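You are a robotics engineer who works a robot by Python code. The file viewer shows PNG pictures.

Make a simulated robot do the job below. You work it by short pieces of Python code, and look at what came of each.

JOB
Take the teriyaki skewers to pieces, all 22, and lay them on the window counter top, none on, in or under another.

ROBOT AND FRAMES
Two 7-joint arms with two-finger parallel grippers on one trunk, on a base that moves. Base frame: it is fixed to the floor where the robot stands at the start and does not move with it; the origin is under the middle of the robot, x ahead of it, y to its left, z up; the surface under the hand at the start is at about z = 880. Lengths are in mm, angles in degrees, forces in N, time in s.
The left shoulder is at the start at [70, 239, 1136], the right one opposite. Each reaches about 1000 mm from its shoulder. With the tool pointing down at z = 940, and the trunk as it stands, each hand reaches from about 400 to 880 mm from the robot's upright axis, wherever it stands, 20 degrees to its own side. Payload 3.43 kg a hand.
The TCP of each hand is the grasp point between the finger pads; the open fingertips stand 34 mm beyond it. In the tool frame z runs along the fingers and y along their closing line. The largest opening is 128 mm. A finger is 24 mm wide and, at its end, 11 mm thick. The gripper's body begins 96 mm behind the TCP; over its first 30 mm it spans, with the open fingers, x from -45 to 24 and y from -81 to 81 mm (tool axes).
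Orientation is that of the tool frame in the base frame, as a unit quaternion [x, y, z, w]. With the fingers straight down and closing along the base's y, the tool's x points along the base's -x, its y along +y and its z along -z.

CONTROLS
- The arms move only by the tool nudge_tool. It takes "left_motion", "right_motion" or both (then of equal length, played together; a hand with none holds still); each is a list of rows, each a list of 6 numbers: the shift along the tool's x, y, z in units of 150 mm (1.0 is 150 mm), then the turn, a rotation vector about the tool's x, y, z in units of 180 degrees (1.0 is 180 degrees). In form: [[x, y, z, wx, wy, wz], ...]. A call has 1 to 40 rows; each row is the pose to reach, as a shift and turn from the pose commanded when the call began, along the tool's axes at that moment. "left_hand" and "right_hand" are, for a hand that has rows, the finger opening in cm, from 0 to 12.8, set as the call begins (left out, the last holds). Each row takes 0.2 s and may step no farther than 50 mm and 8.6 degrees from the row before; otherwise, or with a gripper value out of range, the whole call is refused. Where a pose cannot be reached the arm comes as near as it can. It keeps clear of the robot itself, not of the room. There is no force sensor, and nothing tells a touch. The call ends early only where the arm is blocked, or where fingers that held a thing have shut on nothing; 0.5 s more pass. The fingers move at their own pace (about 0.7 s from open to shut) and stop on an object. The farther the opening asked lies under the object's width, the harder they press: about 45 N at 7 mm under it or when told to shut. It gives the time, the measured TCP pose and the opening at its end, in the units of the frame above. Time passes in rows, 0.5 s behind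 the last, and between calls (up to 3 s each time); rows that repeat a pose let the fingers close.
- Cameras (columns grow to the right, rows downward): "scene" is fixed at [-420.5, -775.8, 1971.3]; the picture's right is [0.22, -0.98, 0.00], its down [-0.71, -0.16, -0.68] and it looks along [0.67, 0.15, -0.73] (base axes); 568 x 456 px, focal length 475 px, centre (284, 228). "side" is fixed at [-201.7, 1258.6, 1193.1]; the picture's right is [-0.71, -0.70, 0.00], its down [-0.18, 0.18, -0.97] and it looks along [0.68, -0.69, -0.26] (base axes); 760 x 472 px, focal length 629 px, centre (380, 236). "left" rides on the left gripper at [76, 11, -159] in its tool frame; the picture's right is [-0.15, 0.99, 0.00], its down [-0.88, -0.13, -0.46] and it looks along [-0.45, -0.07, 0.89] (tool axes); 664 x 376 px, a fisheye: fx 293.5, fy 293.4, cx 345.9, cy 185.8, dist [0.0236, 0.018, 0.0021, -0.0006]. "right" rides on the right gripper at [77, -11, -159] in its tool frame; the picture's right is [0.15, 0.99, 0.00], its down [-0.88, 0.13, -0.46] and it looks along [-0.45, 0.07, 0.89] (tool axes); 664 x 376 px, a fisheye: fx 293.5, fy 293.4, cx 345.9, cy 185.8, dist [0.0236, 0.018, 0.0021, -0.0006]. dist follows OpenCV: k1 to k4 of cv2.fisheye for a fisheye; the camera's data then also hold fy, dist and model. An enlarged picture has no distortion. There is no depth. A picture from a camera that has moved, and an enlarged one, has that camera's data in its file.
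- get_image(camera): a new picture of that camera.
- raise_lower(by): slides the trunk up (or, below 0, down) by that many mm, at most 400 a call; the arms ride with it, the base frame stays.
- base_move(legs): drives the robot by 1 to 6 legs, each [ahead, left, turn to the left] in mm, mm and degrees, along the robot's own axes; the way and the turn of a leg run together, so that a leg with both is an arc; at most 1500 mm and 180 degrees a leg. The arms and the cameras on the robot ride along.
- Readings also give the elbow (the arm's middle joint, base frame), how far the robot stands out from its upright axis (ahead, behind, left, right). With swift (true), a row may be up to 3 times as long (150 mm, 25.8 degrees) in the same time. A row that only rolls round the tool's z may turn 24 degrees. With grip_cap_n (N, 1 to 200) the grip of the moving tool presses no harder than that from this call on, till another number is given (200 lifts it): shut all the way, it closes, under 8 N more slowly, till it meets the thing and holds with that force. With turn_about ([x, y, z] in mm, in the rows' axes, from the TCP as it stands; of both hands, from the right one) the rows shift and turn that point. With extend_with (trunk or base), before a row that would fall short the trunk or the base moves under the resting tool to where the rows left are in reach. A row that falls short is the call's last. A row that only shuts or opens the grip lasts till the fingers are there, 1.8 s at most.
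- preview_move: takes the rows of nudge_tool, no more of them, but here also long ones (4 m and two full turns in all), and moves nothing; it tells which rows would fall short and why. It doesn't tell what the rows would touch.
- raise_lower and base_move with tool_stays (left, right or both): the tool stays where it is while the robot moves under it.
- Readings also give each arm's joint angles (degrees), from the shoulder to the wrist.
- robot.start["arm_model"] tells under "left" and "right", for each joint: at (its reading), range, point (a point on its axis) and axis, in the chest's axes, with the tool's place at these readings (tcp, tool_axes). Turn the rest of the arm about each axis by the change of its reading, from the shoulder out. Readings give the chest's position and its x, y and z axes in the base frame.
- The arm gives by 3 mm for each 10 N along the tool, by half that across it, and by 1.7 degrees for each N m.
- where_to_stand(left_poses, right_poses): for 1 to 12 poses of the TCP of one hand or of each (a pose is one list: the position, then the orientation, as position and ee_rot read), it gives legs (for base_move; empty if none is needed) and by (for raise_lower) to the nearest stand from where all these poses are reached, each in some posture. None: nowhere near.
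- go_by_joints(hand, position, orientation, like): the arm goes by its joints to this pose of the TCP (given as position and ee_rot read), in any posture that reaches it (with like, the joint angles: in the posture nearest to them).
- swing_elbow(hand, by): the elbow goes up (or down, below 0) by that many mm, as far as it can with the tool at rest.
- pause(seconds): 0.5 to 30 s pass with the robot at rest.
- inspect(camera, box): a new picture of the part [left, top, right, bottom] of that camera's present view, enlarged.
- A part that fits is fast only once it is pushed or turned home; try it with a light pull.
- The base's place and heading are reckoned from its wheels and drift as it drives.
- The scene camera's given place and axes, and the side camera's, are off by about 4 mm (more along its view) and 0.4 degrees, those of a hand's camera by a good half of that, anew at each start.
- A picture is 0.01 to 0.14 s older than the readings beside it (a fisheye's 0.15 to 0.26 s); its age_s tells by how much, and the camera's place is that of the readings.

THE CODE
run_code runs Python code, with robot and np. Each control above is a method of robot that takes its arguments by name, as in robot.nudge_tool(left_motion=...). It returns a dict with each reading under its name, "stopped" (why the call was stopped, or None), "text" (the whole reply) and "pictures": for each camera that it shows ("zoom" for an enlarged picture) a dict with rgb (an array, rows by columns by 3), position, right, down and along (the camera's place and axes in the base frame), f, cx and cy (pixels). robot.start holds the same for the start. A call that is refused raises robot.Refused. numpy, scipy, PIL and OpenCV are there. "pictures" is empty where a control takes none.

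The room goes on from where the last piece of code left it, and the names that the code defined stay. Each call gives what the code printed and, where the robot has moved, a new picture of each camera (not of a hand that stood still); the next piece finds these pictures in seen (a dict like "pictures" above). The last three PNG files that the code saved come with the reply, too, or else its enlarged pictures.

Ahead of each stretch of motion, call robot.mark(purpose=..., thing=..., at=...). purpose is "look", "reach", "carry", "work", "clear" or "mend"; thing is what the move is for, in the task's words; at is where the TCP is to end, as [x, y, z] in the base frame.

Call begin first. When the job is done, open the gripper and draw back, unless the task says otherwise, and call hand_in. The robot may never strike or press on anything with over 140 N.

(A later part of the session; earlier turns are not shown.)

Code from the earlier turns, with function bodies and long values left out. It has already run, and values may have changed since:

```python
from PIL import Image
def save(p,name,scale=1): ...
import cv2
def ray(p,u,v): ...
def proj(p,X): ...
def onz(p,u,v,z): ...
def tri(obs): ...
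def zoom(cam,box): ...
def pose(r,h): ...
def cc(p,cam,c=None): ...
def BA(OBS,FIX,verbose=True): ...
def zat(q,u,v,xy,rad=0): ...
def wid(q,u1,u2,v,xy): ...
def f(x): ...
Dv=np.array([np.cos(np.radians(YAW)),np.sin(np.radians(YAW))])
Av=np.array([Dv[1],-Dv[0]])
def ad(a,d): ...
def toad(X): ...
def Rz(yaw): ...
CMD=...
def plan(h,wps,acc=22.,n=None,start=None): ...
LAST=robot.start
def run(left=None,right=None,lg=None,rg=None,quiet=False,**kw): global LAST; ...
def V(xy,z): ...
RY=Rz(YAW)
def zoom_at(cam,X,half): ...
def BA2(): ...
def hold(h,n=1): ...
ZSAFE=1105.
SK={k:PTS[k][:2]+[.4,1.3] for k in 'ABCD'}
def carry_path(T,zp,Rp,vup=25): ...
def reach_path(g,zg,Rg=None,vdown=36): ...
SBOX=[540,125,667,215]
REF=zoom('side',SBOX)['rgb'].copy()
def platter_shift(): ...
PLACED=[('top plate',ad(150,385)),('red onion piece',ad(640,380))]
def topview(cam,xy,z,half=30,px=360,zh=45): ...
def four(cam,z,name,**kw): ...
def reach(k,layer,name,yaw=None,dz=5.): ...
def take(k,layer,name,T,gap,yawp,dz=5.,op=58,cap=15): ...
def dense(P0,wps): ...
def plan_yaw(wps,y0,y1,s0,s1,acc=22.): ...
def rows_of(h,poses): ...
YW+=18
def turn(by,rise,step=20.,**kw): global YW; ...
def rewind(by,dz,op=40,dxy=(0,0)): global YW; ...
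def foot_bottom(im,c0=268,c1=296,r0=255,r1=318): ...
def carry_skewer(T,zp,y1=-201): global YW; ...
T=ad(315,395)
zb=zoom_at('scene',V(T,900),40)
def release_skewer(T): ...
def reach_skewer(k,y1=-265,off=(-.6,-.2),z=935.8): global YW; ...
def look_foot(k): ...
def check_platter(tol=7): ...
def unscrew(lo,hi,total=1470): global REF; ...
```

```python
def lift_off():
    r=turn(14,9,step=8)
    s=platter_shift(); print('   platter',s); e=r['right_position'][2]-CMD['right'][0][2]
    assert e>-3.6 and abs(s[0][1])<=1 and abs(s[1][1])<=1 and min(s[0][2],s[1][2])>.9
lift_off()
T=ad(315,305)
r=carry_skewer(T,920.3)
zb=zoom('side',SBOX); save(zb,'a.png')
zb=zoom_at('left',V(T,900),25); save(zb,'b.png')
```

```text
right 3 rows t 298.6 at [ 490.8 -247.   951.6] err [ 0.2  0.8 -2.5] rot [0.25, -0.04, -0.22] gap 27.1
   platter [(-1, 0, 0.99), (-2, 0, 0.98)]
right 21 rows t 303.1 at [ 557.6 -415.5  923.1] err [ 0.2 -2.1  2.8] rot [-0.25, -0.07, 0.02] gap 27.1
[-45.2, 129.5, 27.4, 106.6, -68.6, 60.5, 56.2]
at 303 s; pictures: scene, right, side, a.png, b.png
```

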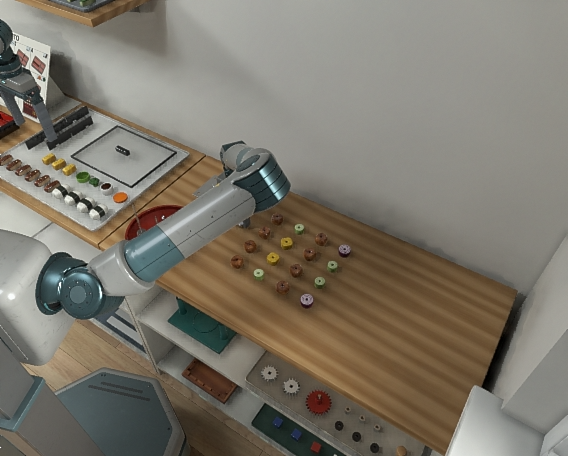

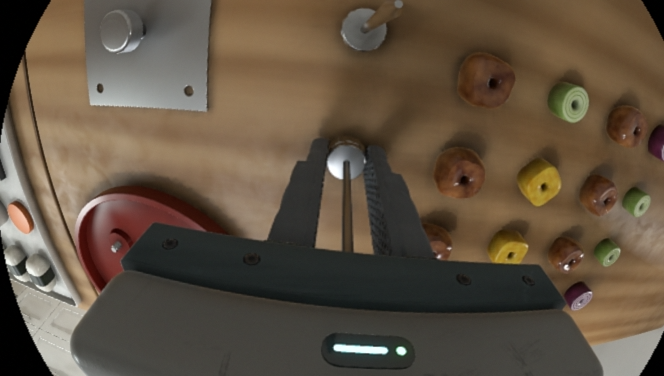

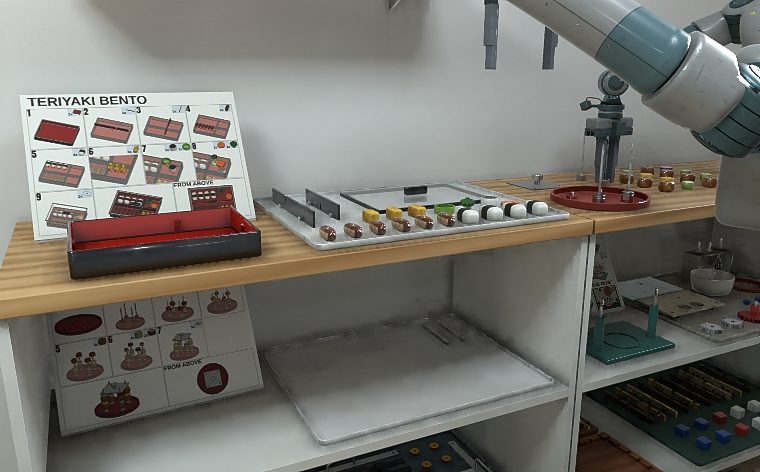

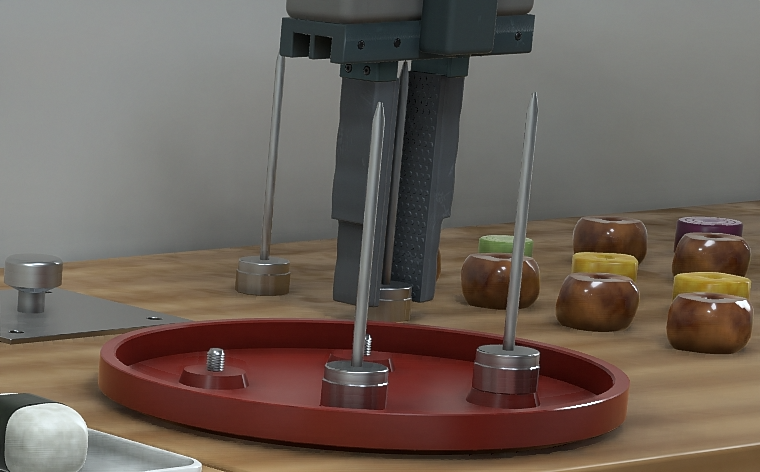

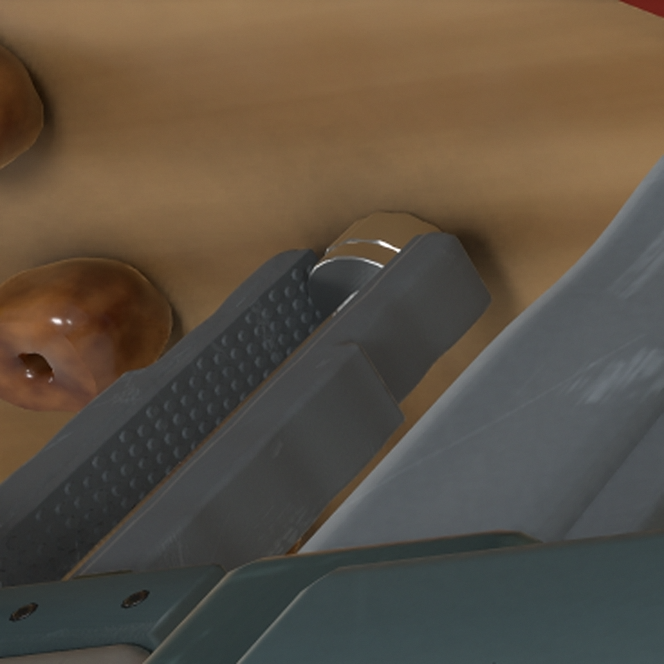

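```python
def release_skewer(T):
    robot.mark(purpose='clear',thing='skewer',at=V(T,ZSAFE).tolist())
    e=LAST['right_position'][2]-CMD['right'][0][2]
    if e>1.5: r=run(right=[(CMD['right'][0]+[0,0,e*.6],CMD['right'][1])]*2,rg=48)
    else: r=run(right=hold('right'),rg=48)
    assert r['right_finger_gap']>40
    PLACED.append(('skewer',T))
for k in 'AB': SK[k]+=[.5,.1]
release_skewer(T)
reach_skewer('B',y1=-258); look_foot('B')
```

```text
right 2 rows t 303.9 at [ 556.7 -413.7  920.6] err [-0.7 -0.3 -1.4] rot [-0.23, 0.04, 0.02] gap 48.0
right 18 rows t 308.4 at [ 439.8 -132.2  934.5] err [-0.3 -0.2 -1.3] rot [-0.18, 0.14, 0.09] gap 48.0
[-64.7, 146.7, 66.4, 131.3, -79.6, 69.9, 169.7]
at 308 s; pictures: scene, right, side, a.png, b.png
```

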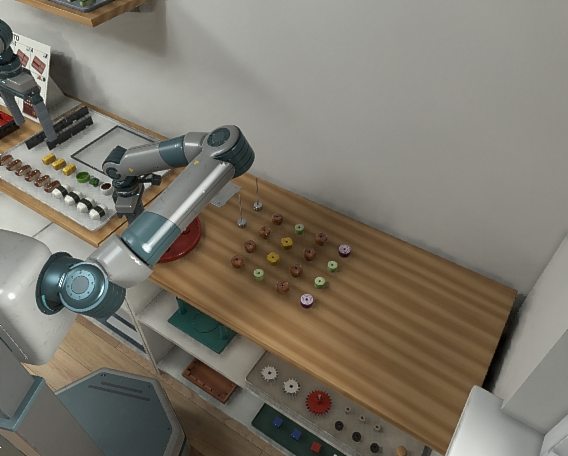

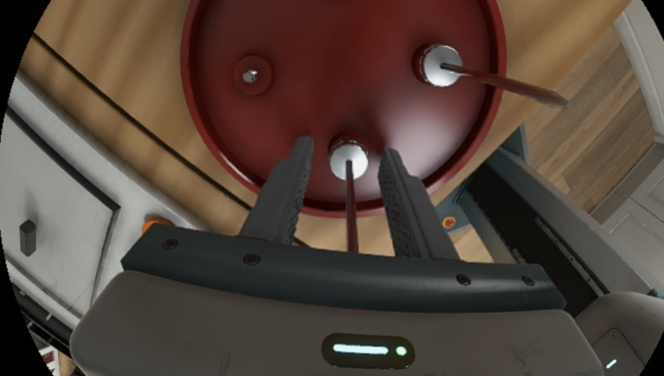

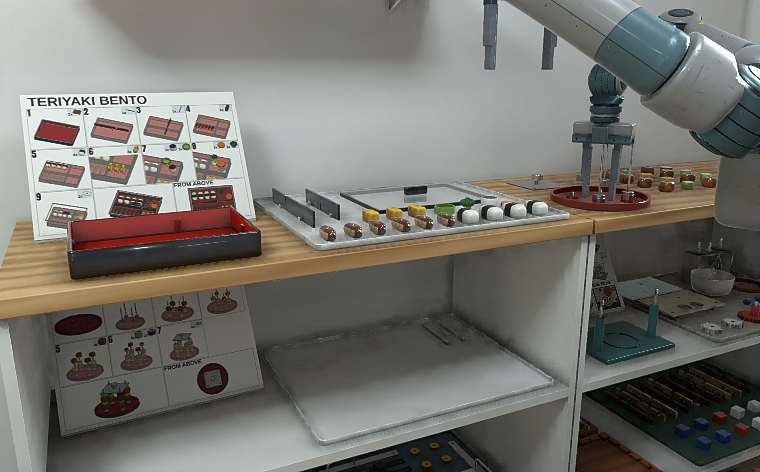

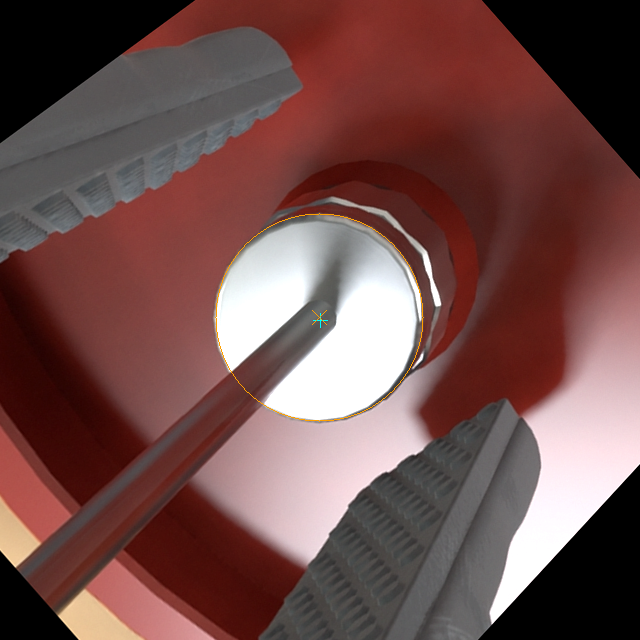

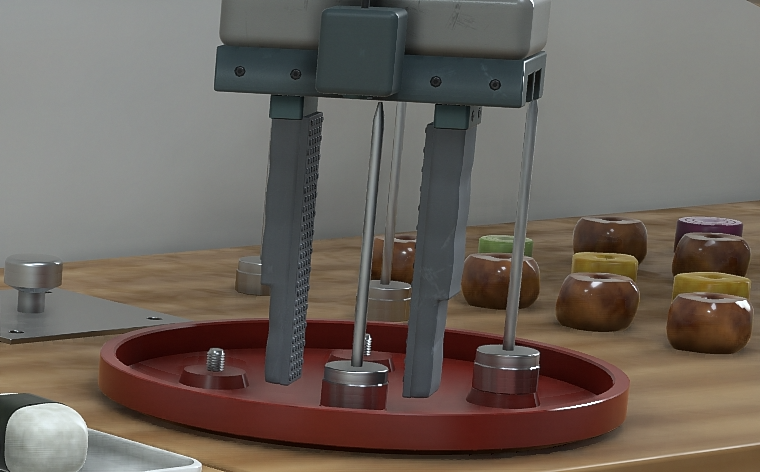

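```python
t=robot.preview_move(right_motion=rows_of('right',[(CMD['right'][0],Rz(y)) for y in np.linspace(-230,72,12)]))['text']; print(t); assert 'every row' in t
r=unscrew(-250,72,total=1480)
save(zoom_at('side',V(SK['B'],900),18),'a.png'); save(zoom('side',SBOX),'b.png')
print(YW)
```

```text
every row is in reach
right 1 rows t 309.7 at [ 438.8 -131.5  933.9] err [-1.3  0.5 -1.9] rot [-0.03, 0.32, 0.25] gap 27.0
right 3 rows t 310.7 at [ 439.8 -132.7  934.6] err [-0.3 -0.7 -1.3] rot [-0.05, 0.15, -0.51] gap 26.5
   platter [(-1, 0, 0.99), (-1, 0, 0.99)]
right 15 rows t 314.3 at [ 438.1 -133.1  936.3] err [-2.  -1.1 -0.9] rot [-0.45, 0.24, 0.27] gap 26.2
   platter [(-1, 0, 0.99), (-1, 0, 0.99)]
    [-65.1, 146.5, 67.0, 131.4, -79.5, 70.6, -160.4]
right 16 rows t 318.3 at [ 441.  -132.4  935. ] err [ 0.9 -0.4 -2.2] rot [0.07, 0.09, -0.05] gap 38.4
right 1 rows t 319.4 at [ 440.6 -132.6  935.3] err [ 0.5 -0.6 -1.9] rot [0.04, 0.25, -0.05] gap 26.9
right 15 rows t 322.8 at [ 438.9 -133.2  938.2] err [-1.2 -1.2 -0.3] rot [-0.36, 0.3, 0.02] gap 26.7
   platter [(-1, 0, 0.99), (-2, 0, 0.99)]
right 16 rows t 326.9 at [ 440.8 -132.6  937.8] err [ 0.7 -0.6 -0.7] rot [0.07, 0.09, -0.05] gap 37.7
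right 1 rows t 327.4 at [ 439.5 -132.5  936.7] err [-0.6 -0.5 -1.8] rot [0.13, 0.19, -0.3] gap 27.1
right 15 rows t 331.0 at [ 439.4 -132.2  938.4] err [-0.7 -0.2 -1.5] rot [0.0, 0.0, 0.34] gap 26.8
   platter [(-1, 0, 0.99), (-2, 0, 0.99)]
right 16 rows t 335.0 at [ 438.3 -132.3  937.9] err [-1.8 -0.3 -2. ] rot [0.16, 0.03, -0.05] gap 38.0
right 1 rows t 335.5 at [ 439.2 -132.1  937.8] err [-0.9 -0.1 -2.1] rot [0.29, 0.22, -0.37] gap 26.7
right 15 rows t 339.1 at [ 439.3 -132.7  938.8] err [-0.8 -0.7 -2.4] rot [-0.04, 0.25, 0.02] gap 26.4
   platter [(-1, 0, 0.99), (-1, 0, 0.99)]
right 16 rows t 343.1 at [ 440.7 -132.5  939.1] err [ 0.6 -0.5 -2.1] rot [0.25, -0.04, -0.05] gap 37.5
right 1 rows t 343.6 at [ 440.7 -132.7  939.2] err [ 0.6 -0.7 -2. ] rot [0.16, 0.03, -0.05] gap 26.6
right 9 rows t 345.9 at [ 439.3 -131.7  943.5] err [-0.8  0.3 -1.7] rot [0.03, 0.25, -0.08] gap 26.5
   platter [(-1, 0, 1.0), (-1, 0, 0.99)]
-66
at 346 s; pictures: scene, right, side, a.png, b.png
```

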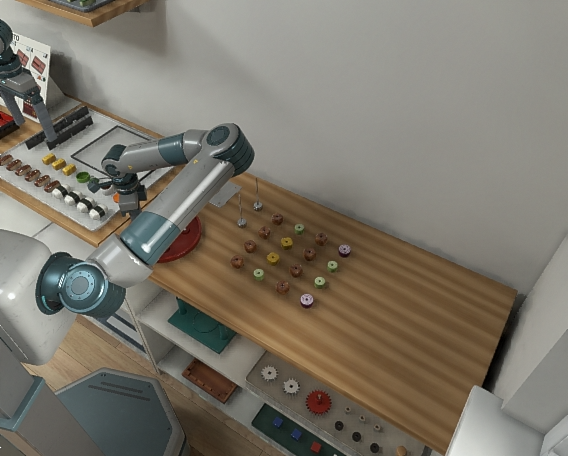

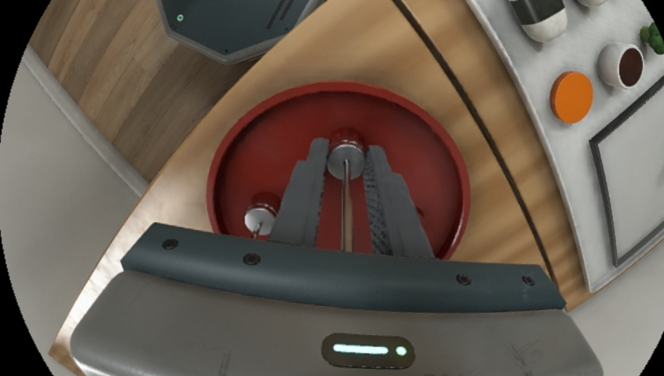

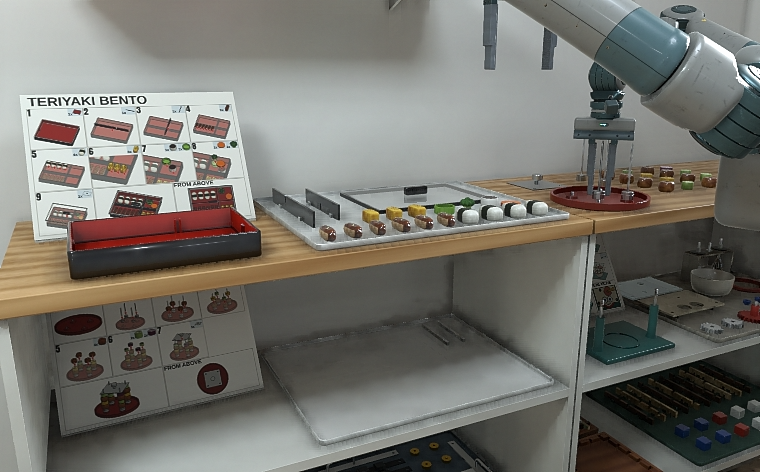

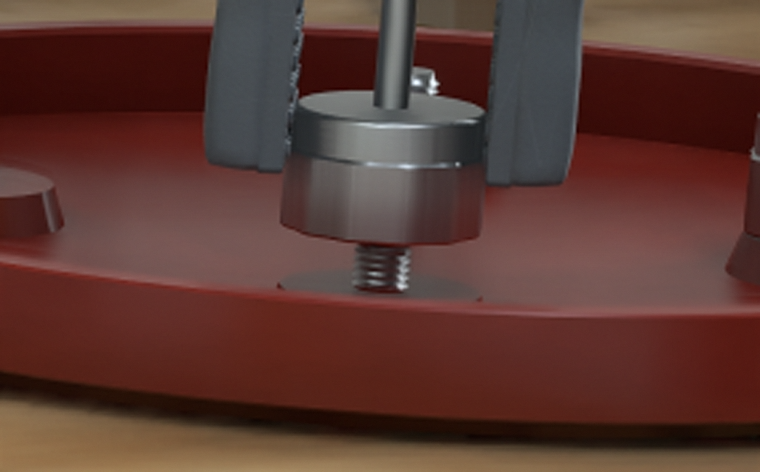

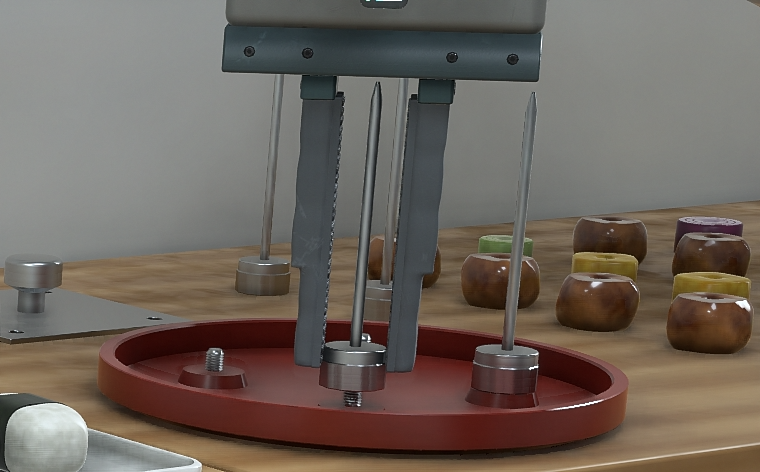

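```python
T=ad(315,222)
r=carry_skewer(T,921.0)
assert r['right_finger_gap']>24 and 918<r['right_position'][2]<924
check_platter()
save(zoom('side',SBOX),'c.png')
release_skewer(T)
SK['A']+=[.4,.1]
reach_skewer('A',y1=-258,off=(0,0)); look_foot('A')
```

```text
right 22 rows t 350.9 at [ 479.8 -384.4  922.7] err [-0.1 -0.8  1.7] rot [0.0, 0.0, 0.27] gap 26.5
[-47.4, 117.8, 39.6, 122.6, -80.0, 71.0, 71.0]
   platter [(-1, 0, 0.97), (-1, 0, 0.98)]
right 2 rows t 352.0 at [ 478.9 -384.1  920.1] err [-1.  -0.5 -1.9] rot [0.02, 0.11, -0.09] gap 48.5
right 15 rows t 356.2 at [ 409.6 -214.1  934.2] err [ 2.   1.  -1.6] rot [-0.09, 0.07, -0.14] gap 48.5
[-47.0, 141.3, 43.1, 139.4, -78.9, 55.9, 161.8]
at 356 s; pictures: scene, right, side, c.png, a.png, b.png
```

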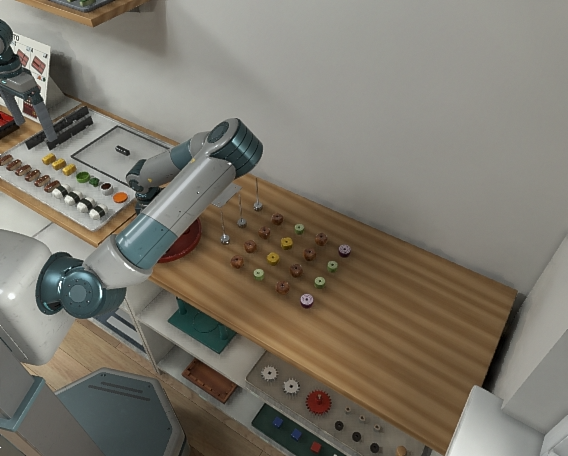

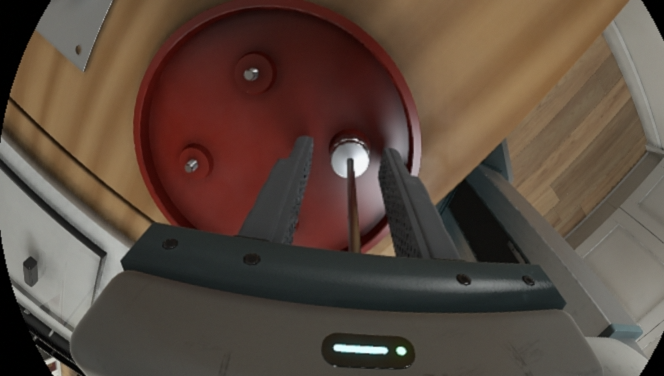

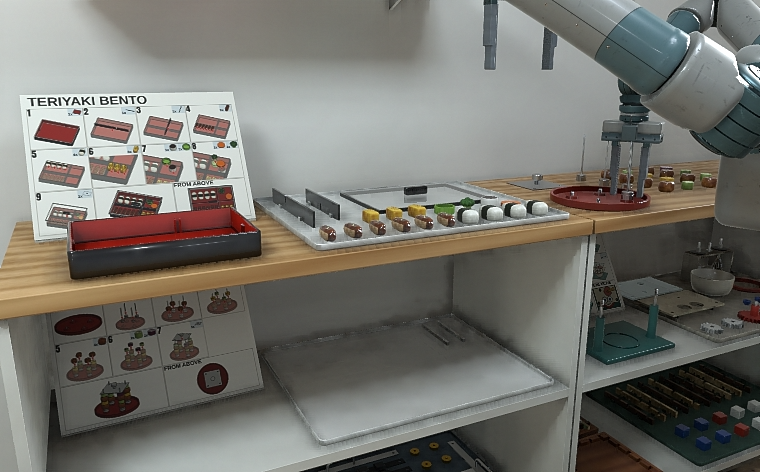

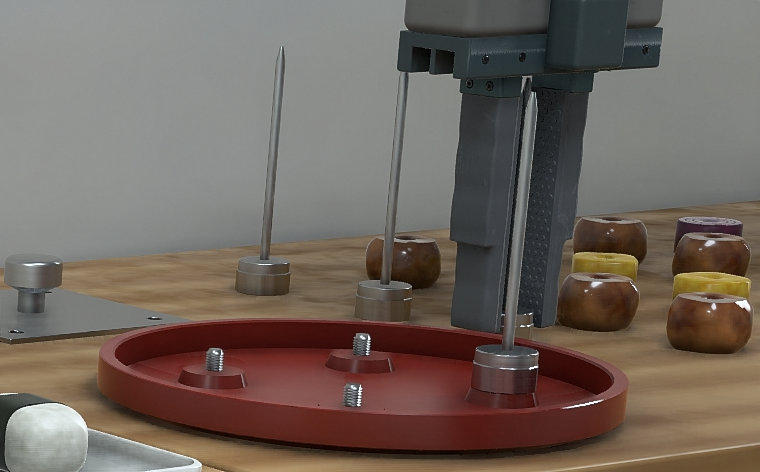

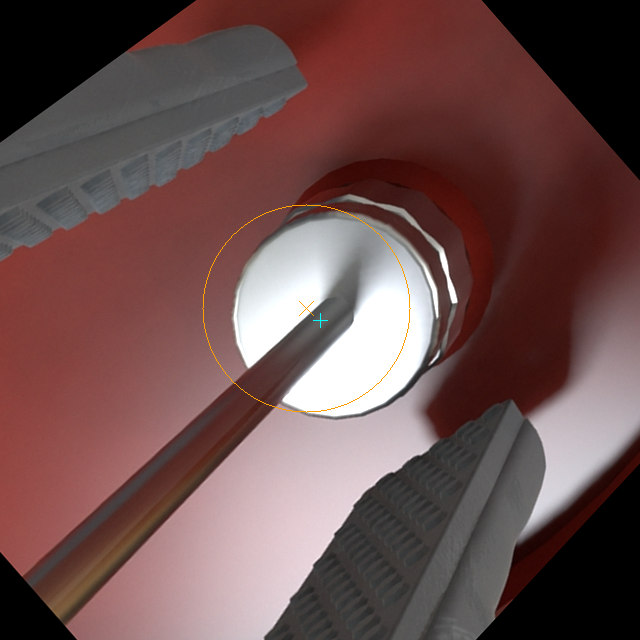

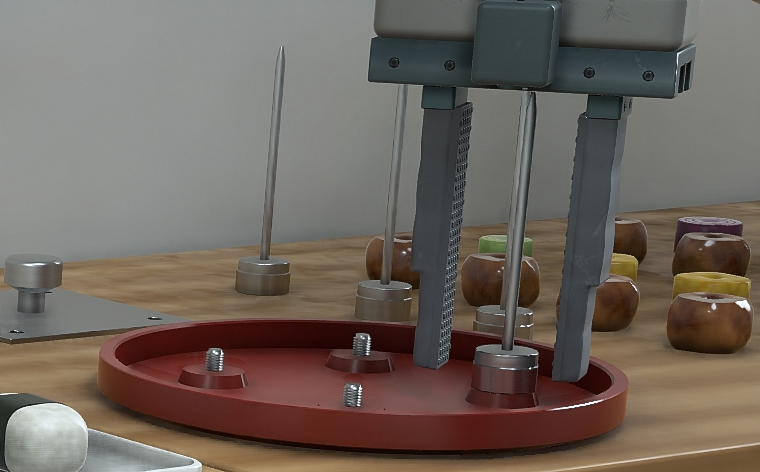

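```python
t=robot.preview_move(right_motion=rows_of('right',[(CMD['right'][0],Rz(y)) for y in np.linspace(-230,64,12)]))['text']; print(t); assert 'every row' in t
r=unscrew(-256,64,total=1480)
save(zoom_at('side',V(SK['A'],900),18),'a.png'); save(zoom('side',SBOX),'b.png')
print(YW)
P0=CMD['right'][0].copy()
for d in (138,148):
    T=ad(315,d)
    p=plan_yaw([(P0+[0,0,10],0,12),(V(P0,1000),32,42),(V(T,1000),45,48),(V(T,929),0,40),(V(T,921),0,10)],YW,-21,25,70)
    print(d,robot.preview_move(right_motion=rows_of('right',p+[(V(T,z),RY) for z in (960,1000,1050,1100,1150)]))['text'])
```

```text
every row is in reach
right 1 rows t 356.9 at [ 406.9 -214.9  932.8] err [-0.7  0.2 -3. ] rot [-0.12, 0.39, -0.07] gap 27.0
right 3 rows t 358.0 at [ 406.9 -215.2  933.1] err [-0.7 -0.1 -2.8] rot [-0.15, 0.21, -0.67] gap 26.5
   platter [(-1, 0, 0.99), (-2, 0, 0.99)]
right 14 rows t 361.3 at [ 407.9 -215.1  935.2] err [ 0.3  0.  -1.9] rot [0.04, 0.16, -0.15] gap 26.5
   platter [(-1, 0, 0.99), (-2, 0, 0.99)]
    [-55.9, 135.1, 55.5, 139.6, -80.8, 66.8, -158.3]
right 16 rows t 365.3 at [ 407.8 -215.6  935. ] err [ 0.2 -0.5 -2.1] rot [0.07, 0.09, 0.06] gap 38.3
right 1 rows t 366.1 at [ 407.8 -215.8  935.3] err [ 0.2 -0.7 -1.8] rot [0.14, 0.18, 0.06] gap 26.9
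right 15 rows t 369.6 at [ 406.8 -216.9  936.7] err [-0.8 -1.8 -1.8] rot [-0.22, 0.13, 0.01] gap 26.9
   platter [(-1, 0, 0.99), (-2, 0, 0.99)]
right 16 rows t 373.7 at [ 408.9 -214.1  936.7] err [ 1.3  1.  -1.8] rot [0.23, 0.11, 0.06] gap 37.8
right 1 rows t 374.6 at [ 408.4 -214.4  936.8] err [ 0.8  0.7 -1.7] rot [0.23, 0.11, 0.06] gap 26.5
right 15 rows t 378.1 at [ 408.  -216.   938.2] err [ 0.4 -0.9 -1.6] rot [-0.28, 0.23, 0.17] gap 26.5
   platter [(-1, 0, 0.99), (-2, 0, 0.99)]
right 16 rows t 382.1 at [ 406.9 -215.1  938.7] err [-0.7  0.  -1.1] rot [-0.02, 0.16, -0.03] gap 37.8
right 1 rows t 383.1 at [ 406.6 -214.7  938.2] err [-1.   0.4 -1.6] rot [-0.02, 0.16, -0.03] gap 26.5
right 15 rows t 386.6 at [ 407.8 -214.7  940.2] err [ 0.2  0.4 -0.9] rot [0.06, -0.1, -0.15] gap 26.7
   platter [(-1, 0, 0.99), (-1, 0, 0.99)]
right 16 rows t 390.7 at [ 407.8 -214.4  939.7] err [ 0.2  0.7 -1.4] rot [0.23, 0.11, -0.03] gap 38.2
right 1 rows t 391.2 at [ 407.4 -214.8  939.7] err [-0.2  0.3 -1.4] rot [0.21, 0.27, -0.03] gap 26.9
right 10 rows t 393.8 at [ 408.1 -217.   943.6] err [ 0.5 -1.9 -1.6] rot [-0.16, -0.04, 0.1] gap 26.8
   platter [(-1, 0, 0.99), (-2, 0, 0.98)]
-58
138 every row is in reach
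148 every row is in reach
at 394 s; pictures: scene, right, side, a.png, b.png
```

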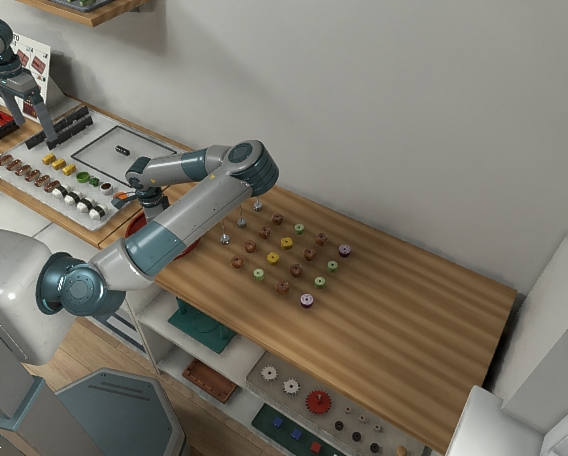

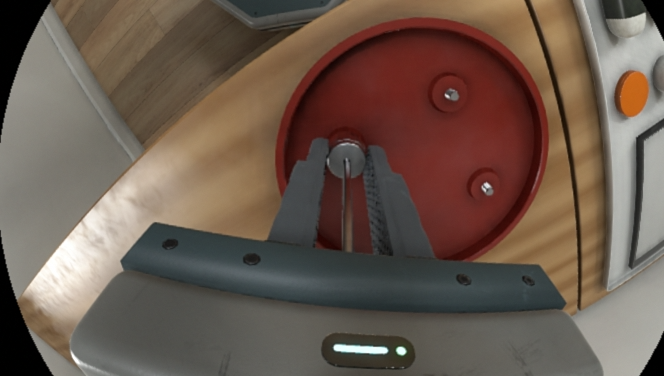

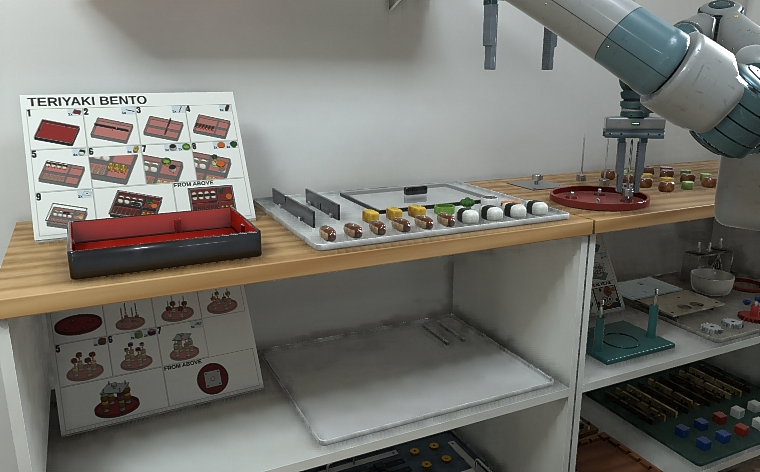

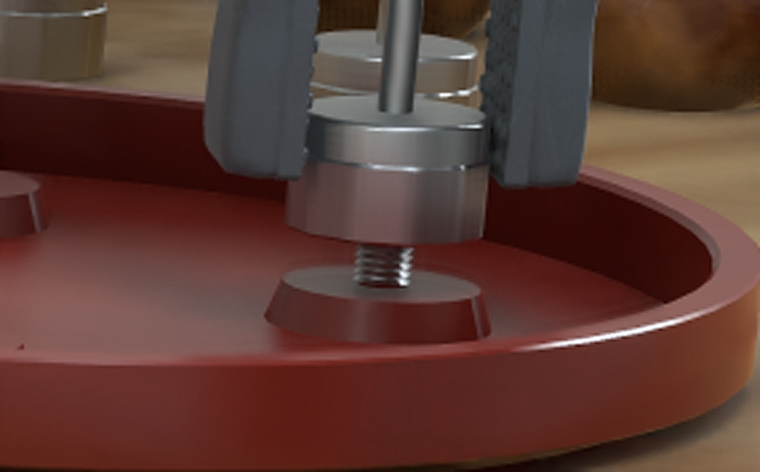

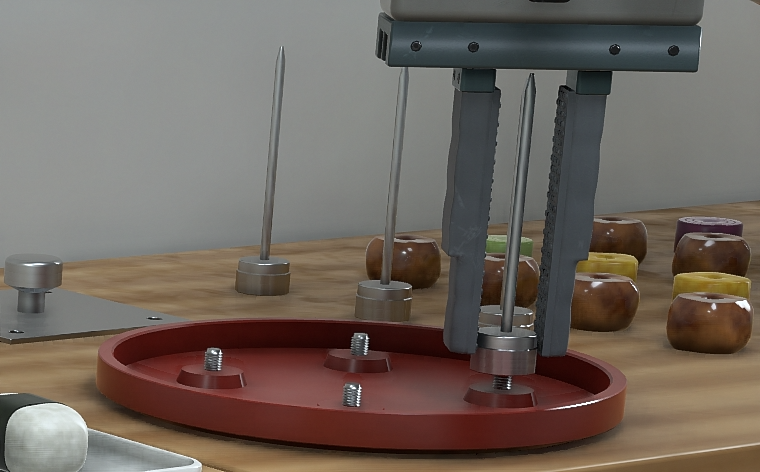

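```python
T=ad(315,138); P0=CMD['right'][0].copy()
robot.mark(purpose='carry',thing='skewer',at=V(T,921.5).tolist())
r=run(right=plan_yaw([(P0+[0,0,10],0,12),(V(P0,1000),32,42),(V(T,1000),45,48),(V(T,929),0,40),(V(T,921.5),0,10)],YW,-21,25,70)); YW=-21
assert r['right_finger_gap']>24 and 918<r['right_position'][2]<924.5
check_platter()
release_skewer(T)
robot.mark(purpose='clear',thing='skewer',at=V(T,1160).tolist())
r=run(right=plan('right',[(V(T,1160),RY,0,42)]))
print(r['text'])
save(zoom('side',[490,120,730,225]),'a.png')
save(zoom('right',[20,20,640,330]),'b.png')
save(zoom('left',[0,90,260,300]),'c.png')
```

```text
right 10 rows t 396.2 at [ 402.2 -353.9  922.1] err [ 0.8 -0.4  0.6] rot [0.11, -0.02, 0.02] gap 26.8
   platter [(-1, 0, 0.99), (-3, 0, 0.8)]
right 1 rows t 397.0 at [ 401.3 -354.3  919.2] err [-0.1 -0.8 -2.3] rot [0.11, -0.02, 0.13] gap 47.9
right 8 rows t 399.5 at [ 401.5 -351.1 1158.2] err [ 0.1  2.4 -1.8] rot [0.11, -0.02, -0.09] gap 47.9
clock: 399.5
left_position: [499.5, 139.9, 1227.5]
left_ee_rot: [0.18, 0.984, 0.0, -0.002]
left_finger_gap: 127.8
left_joint angles: [127.4, 32.3, -89.7, 100.0, -54.8, 103.6, -128.6]
left_elbow: [369.3, 442.1, 1368.4]
right_position: [401.5, -351.1, 1158.2]
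right_ee_rot: [0.183, 0.983, 0.001, 0.0]
right_finger_gap: 47.9
right_joint angles: [-26.1, 117.6, 57.7, 122.7, -53.8, 98.0, -104.3]
right_elbow: [184.7, -604.1, 1327.9]
right joints allow a turn about the tool's z of: [300.0, -70.0]
trunk travel left (down, up): [-616.0, 324.0]
robot x, y, heading: [-1.8, 1.1, 0.1]
stands out: [549.0, 299.0, 508.0, 690.0]
chest position: [3.6, -2.0, 1136.5]
chest axes: [[1.0, 0.0, -0.0032], [0.0, 1.0, 0.0009], [0.0032, -0.0009, 1.0]]
at 400 s; pictures: scene, right, side, a.png, b.png, c.png
```

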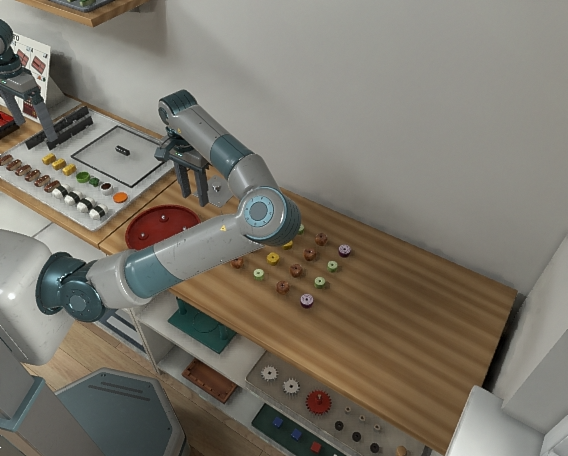

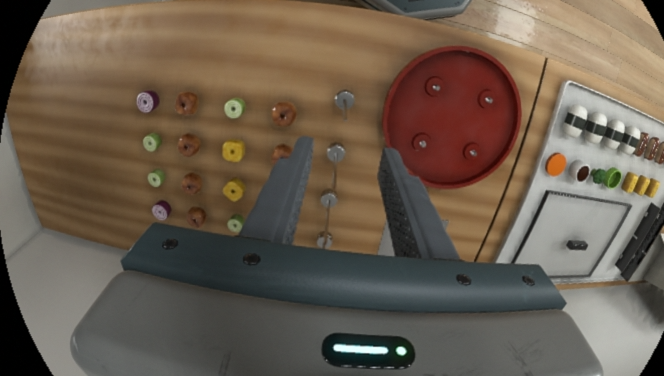

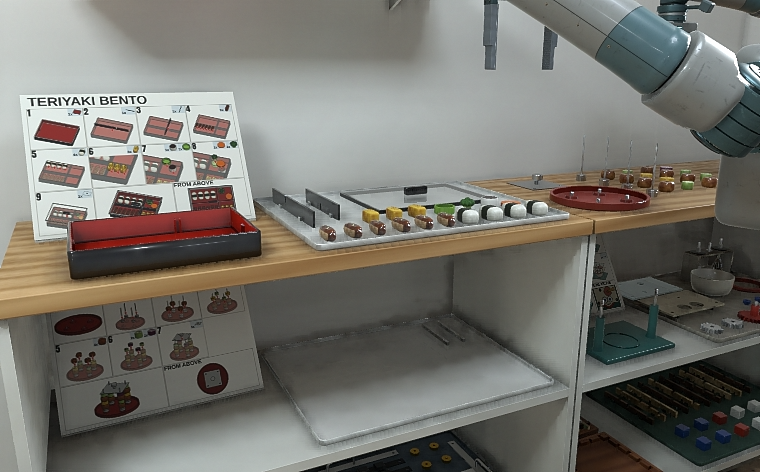

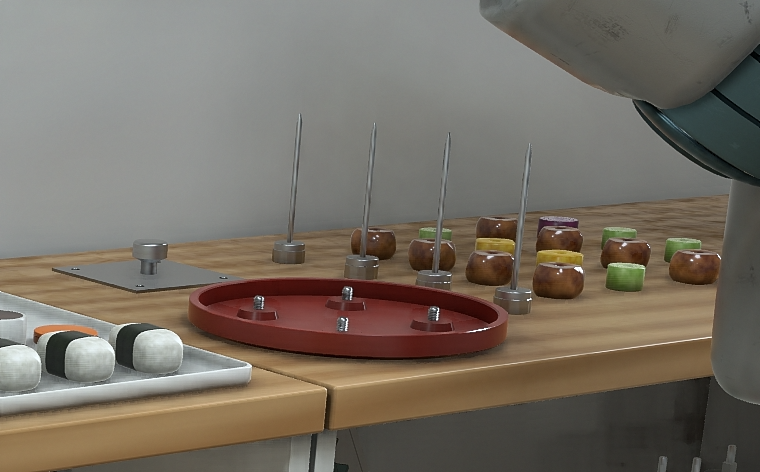

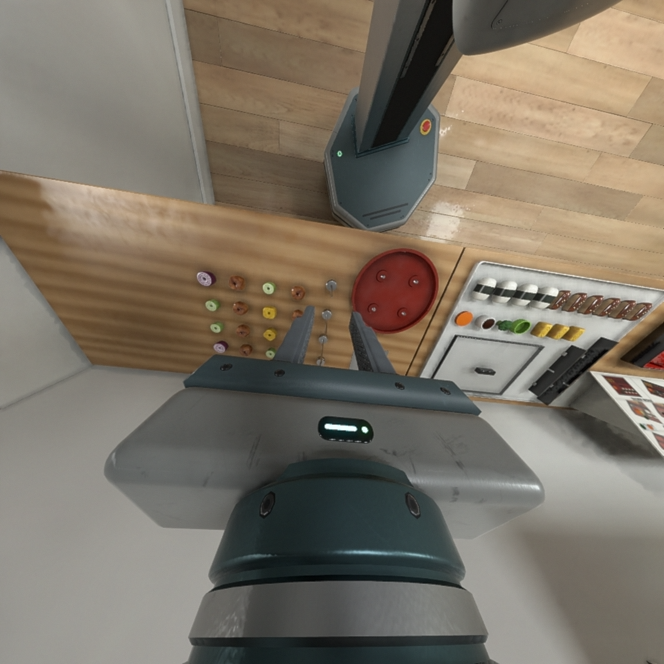

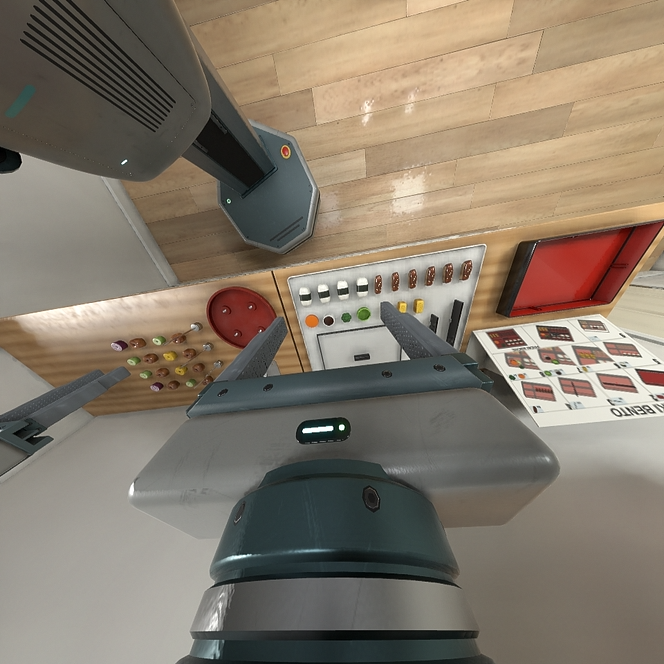

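```python
from collections import Counter
print(len(PLACED)+1,Counter(n for n,_ in PLACED))
z=zoom('left',[15,95,260,235]); save(zoom('left',[20,120,175,235]),'a.png')
save(zoom('right',[300,30,560,240]),'b.png')
save(zoom('scene',[0,95,200,255]),'c.png')
```

```text
22 Counter({'chicken piece': 8, 'leek piece': 4, 'skewer': 4, 'red onion piece': 2, 'pineapple piece': 2, 'top plate': 1})
at 400 s; pictures: a.png, b.png, c.png
```

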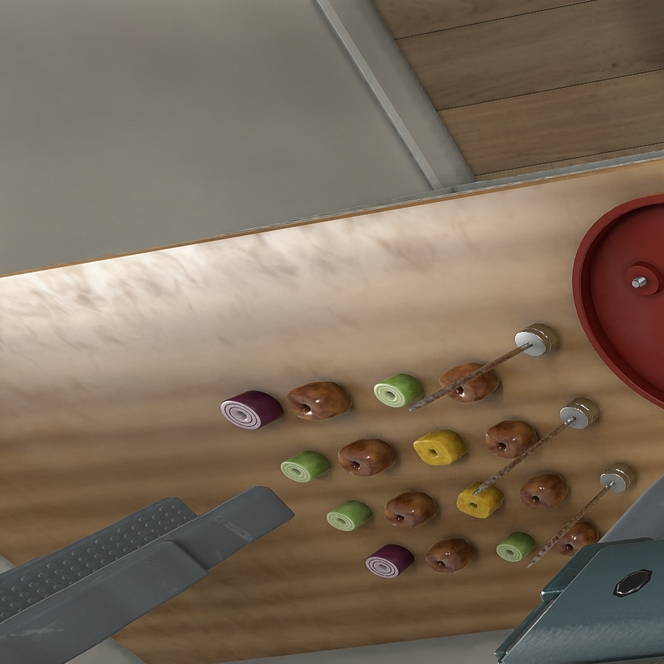

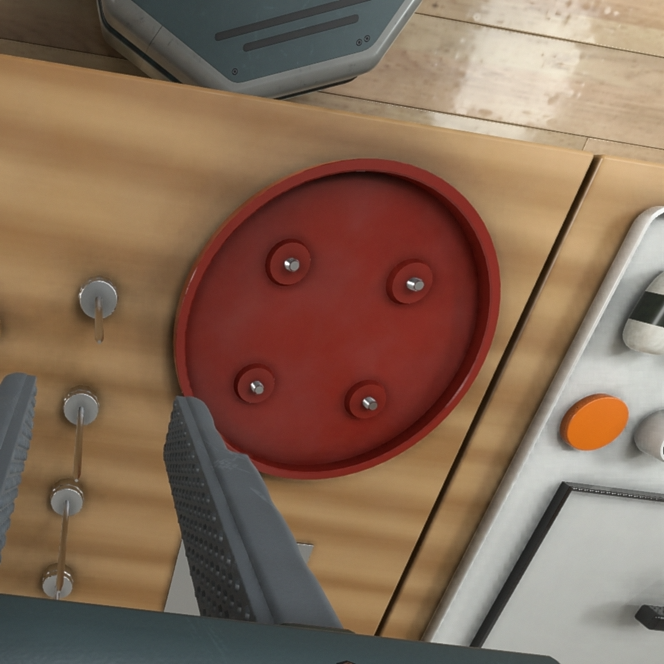

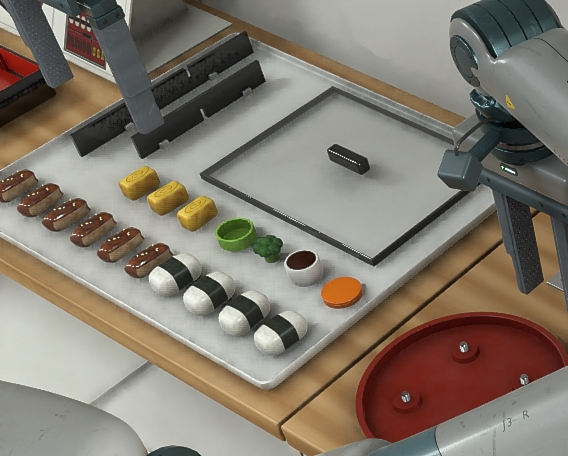

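Request:
hand_in()

```text
Handed in.
```

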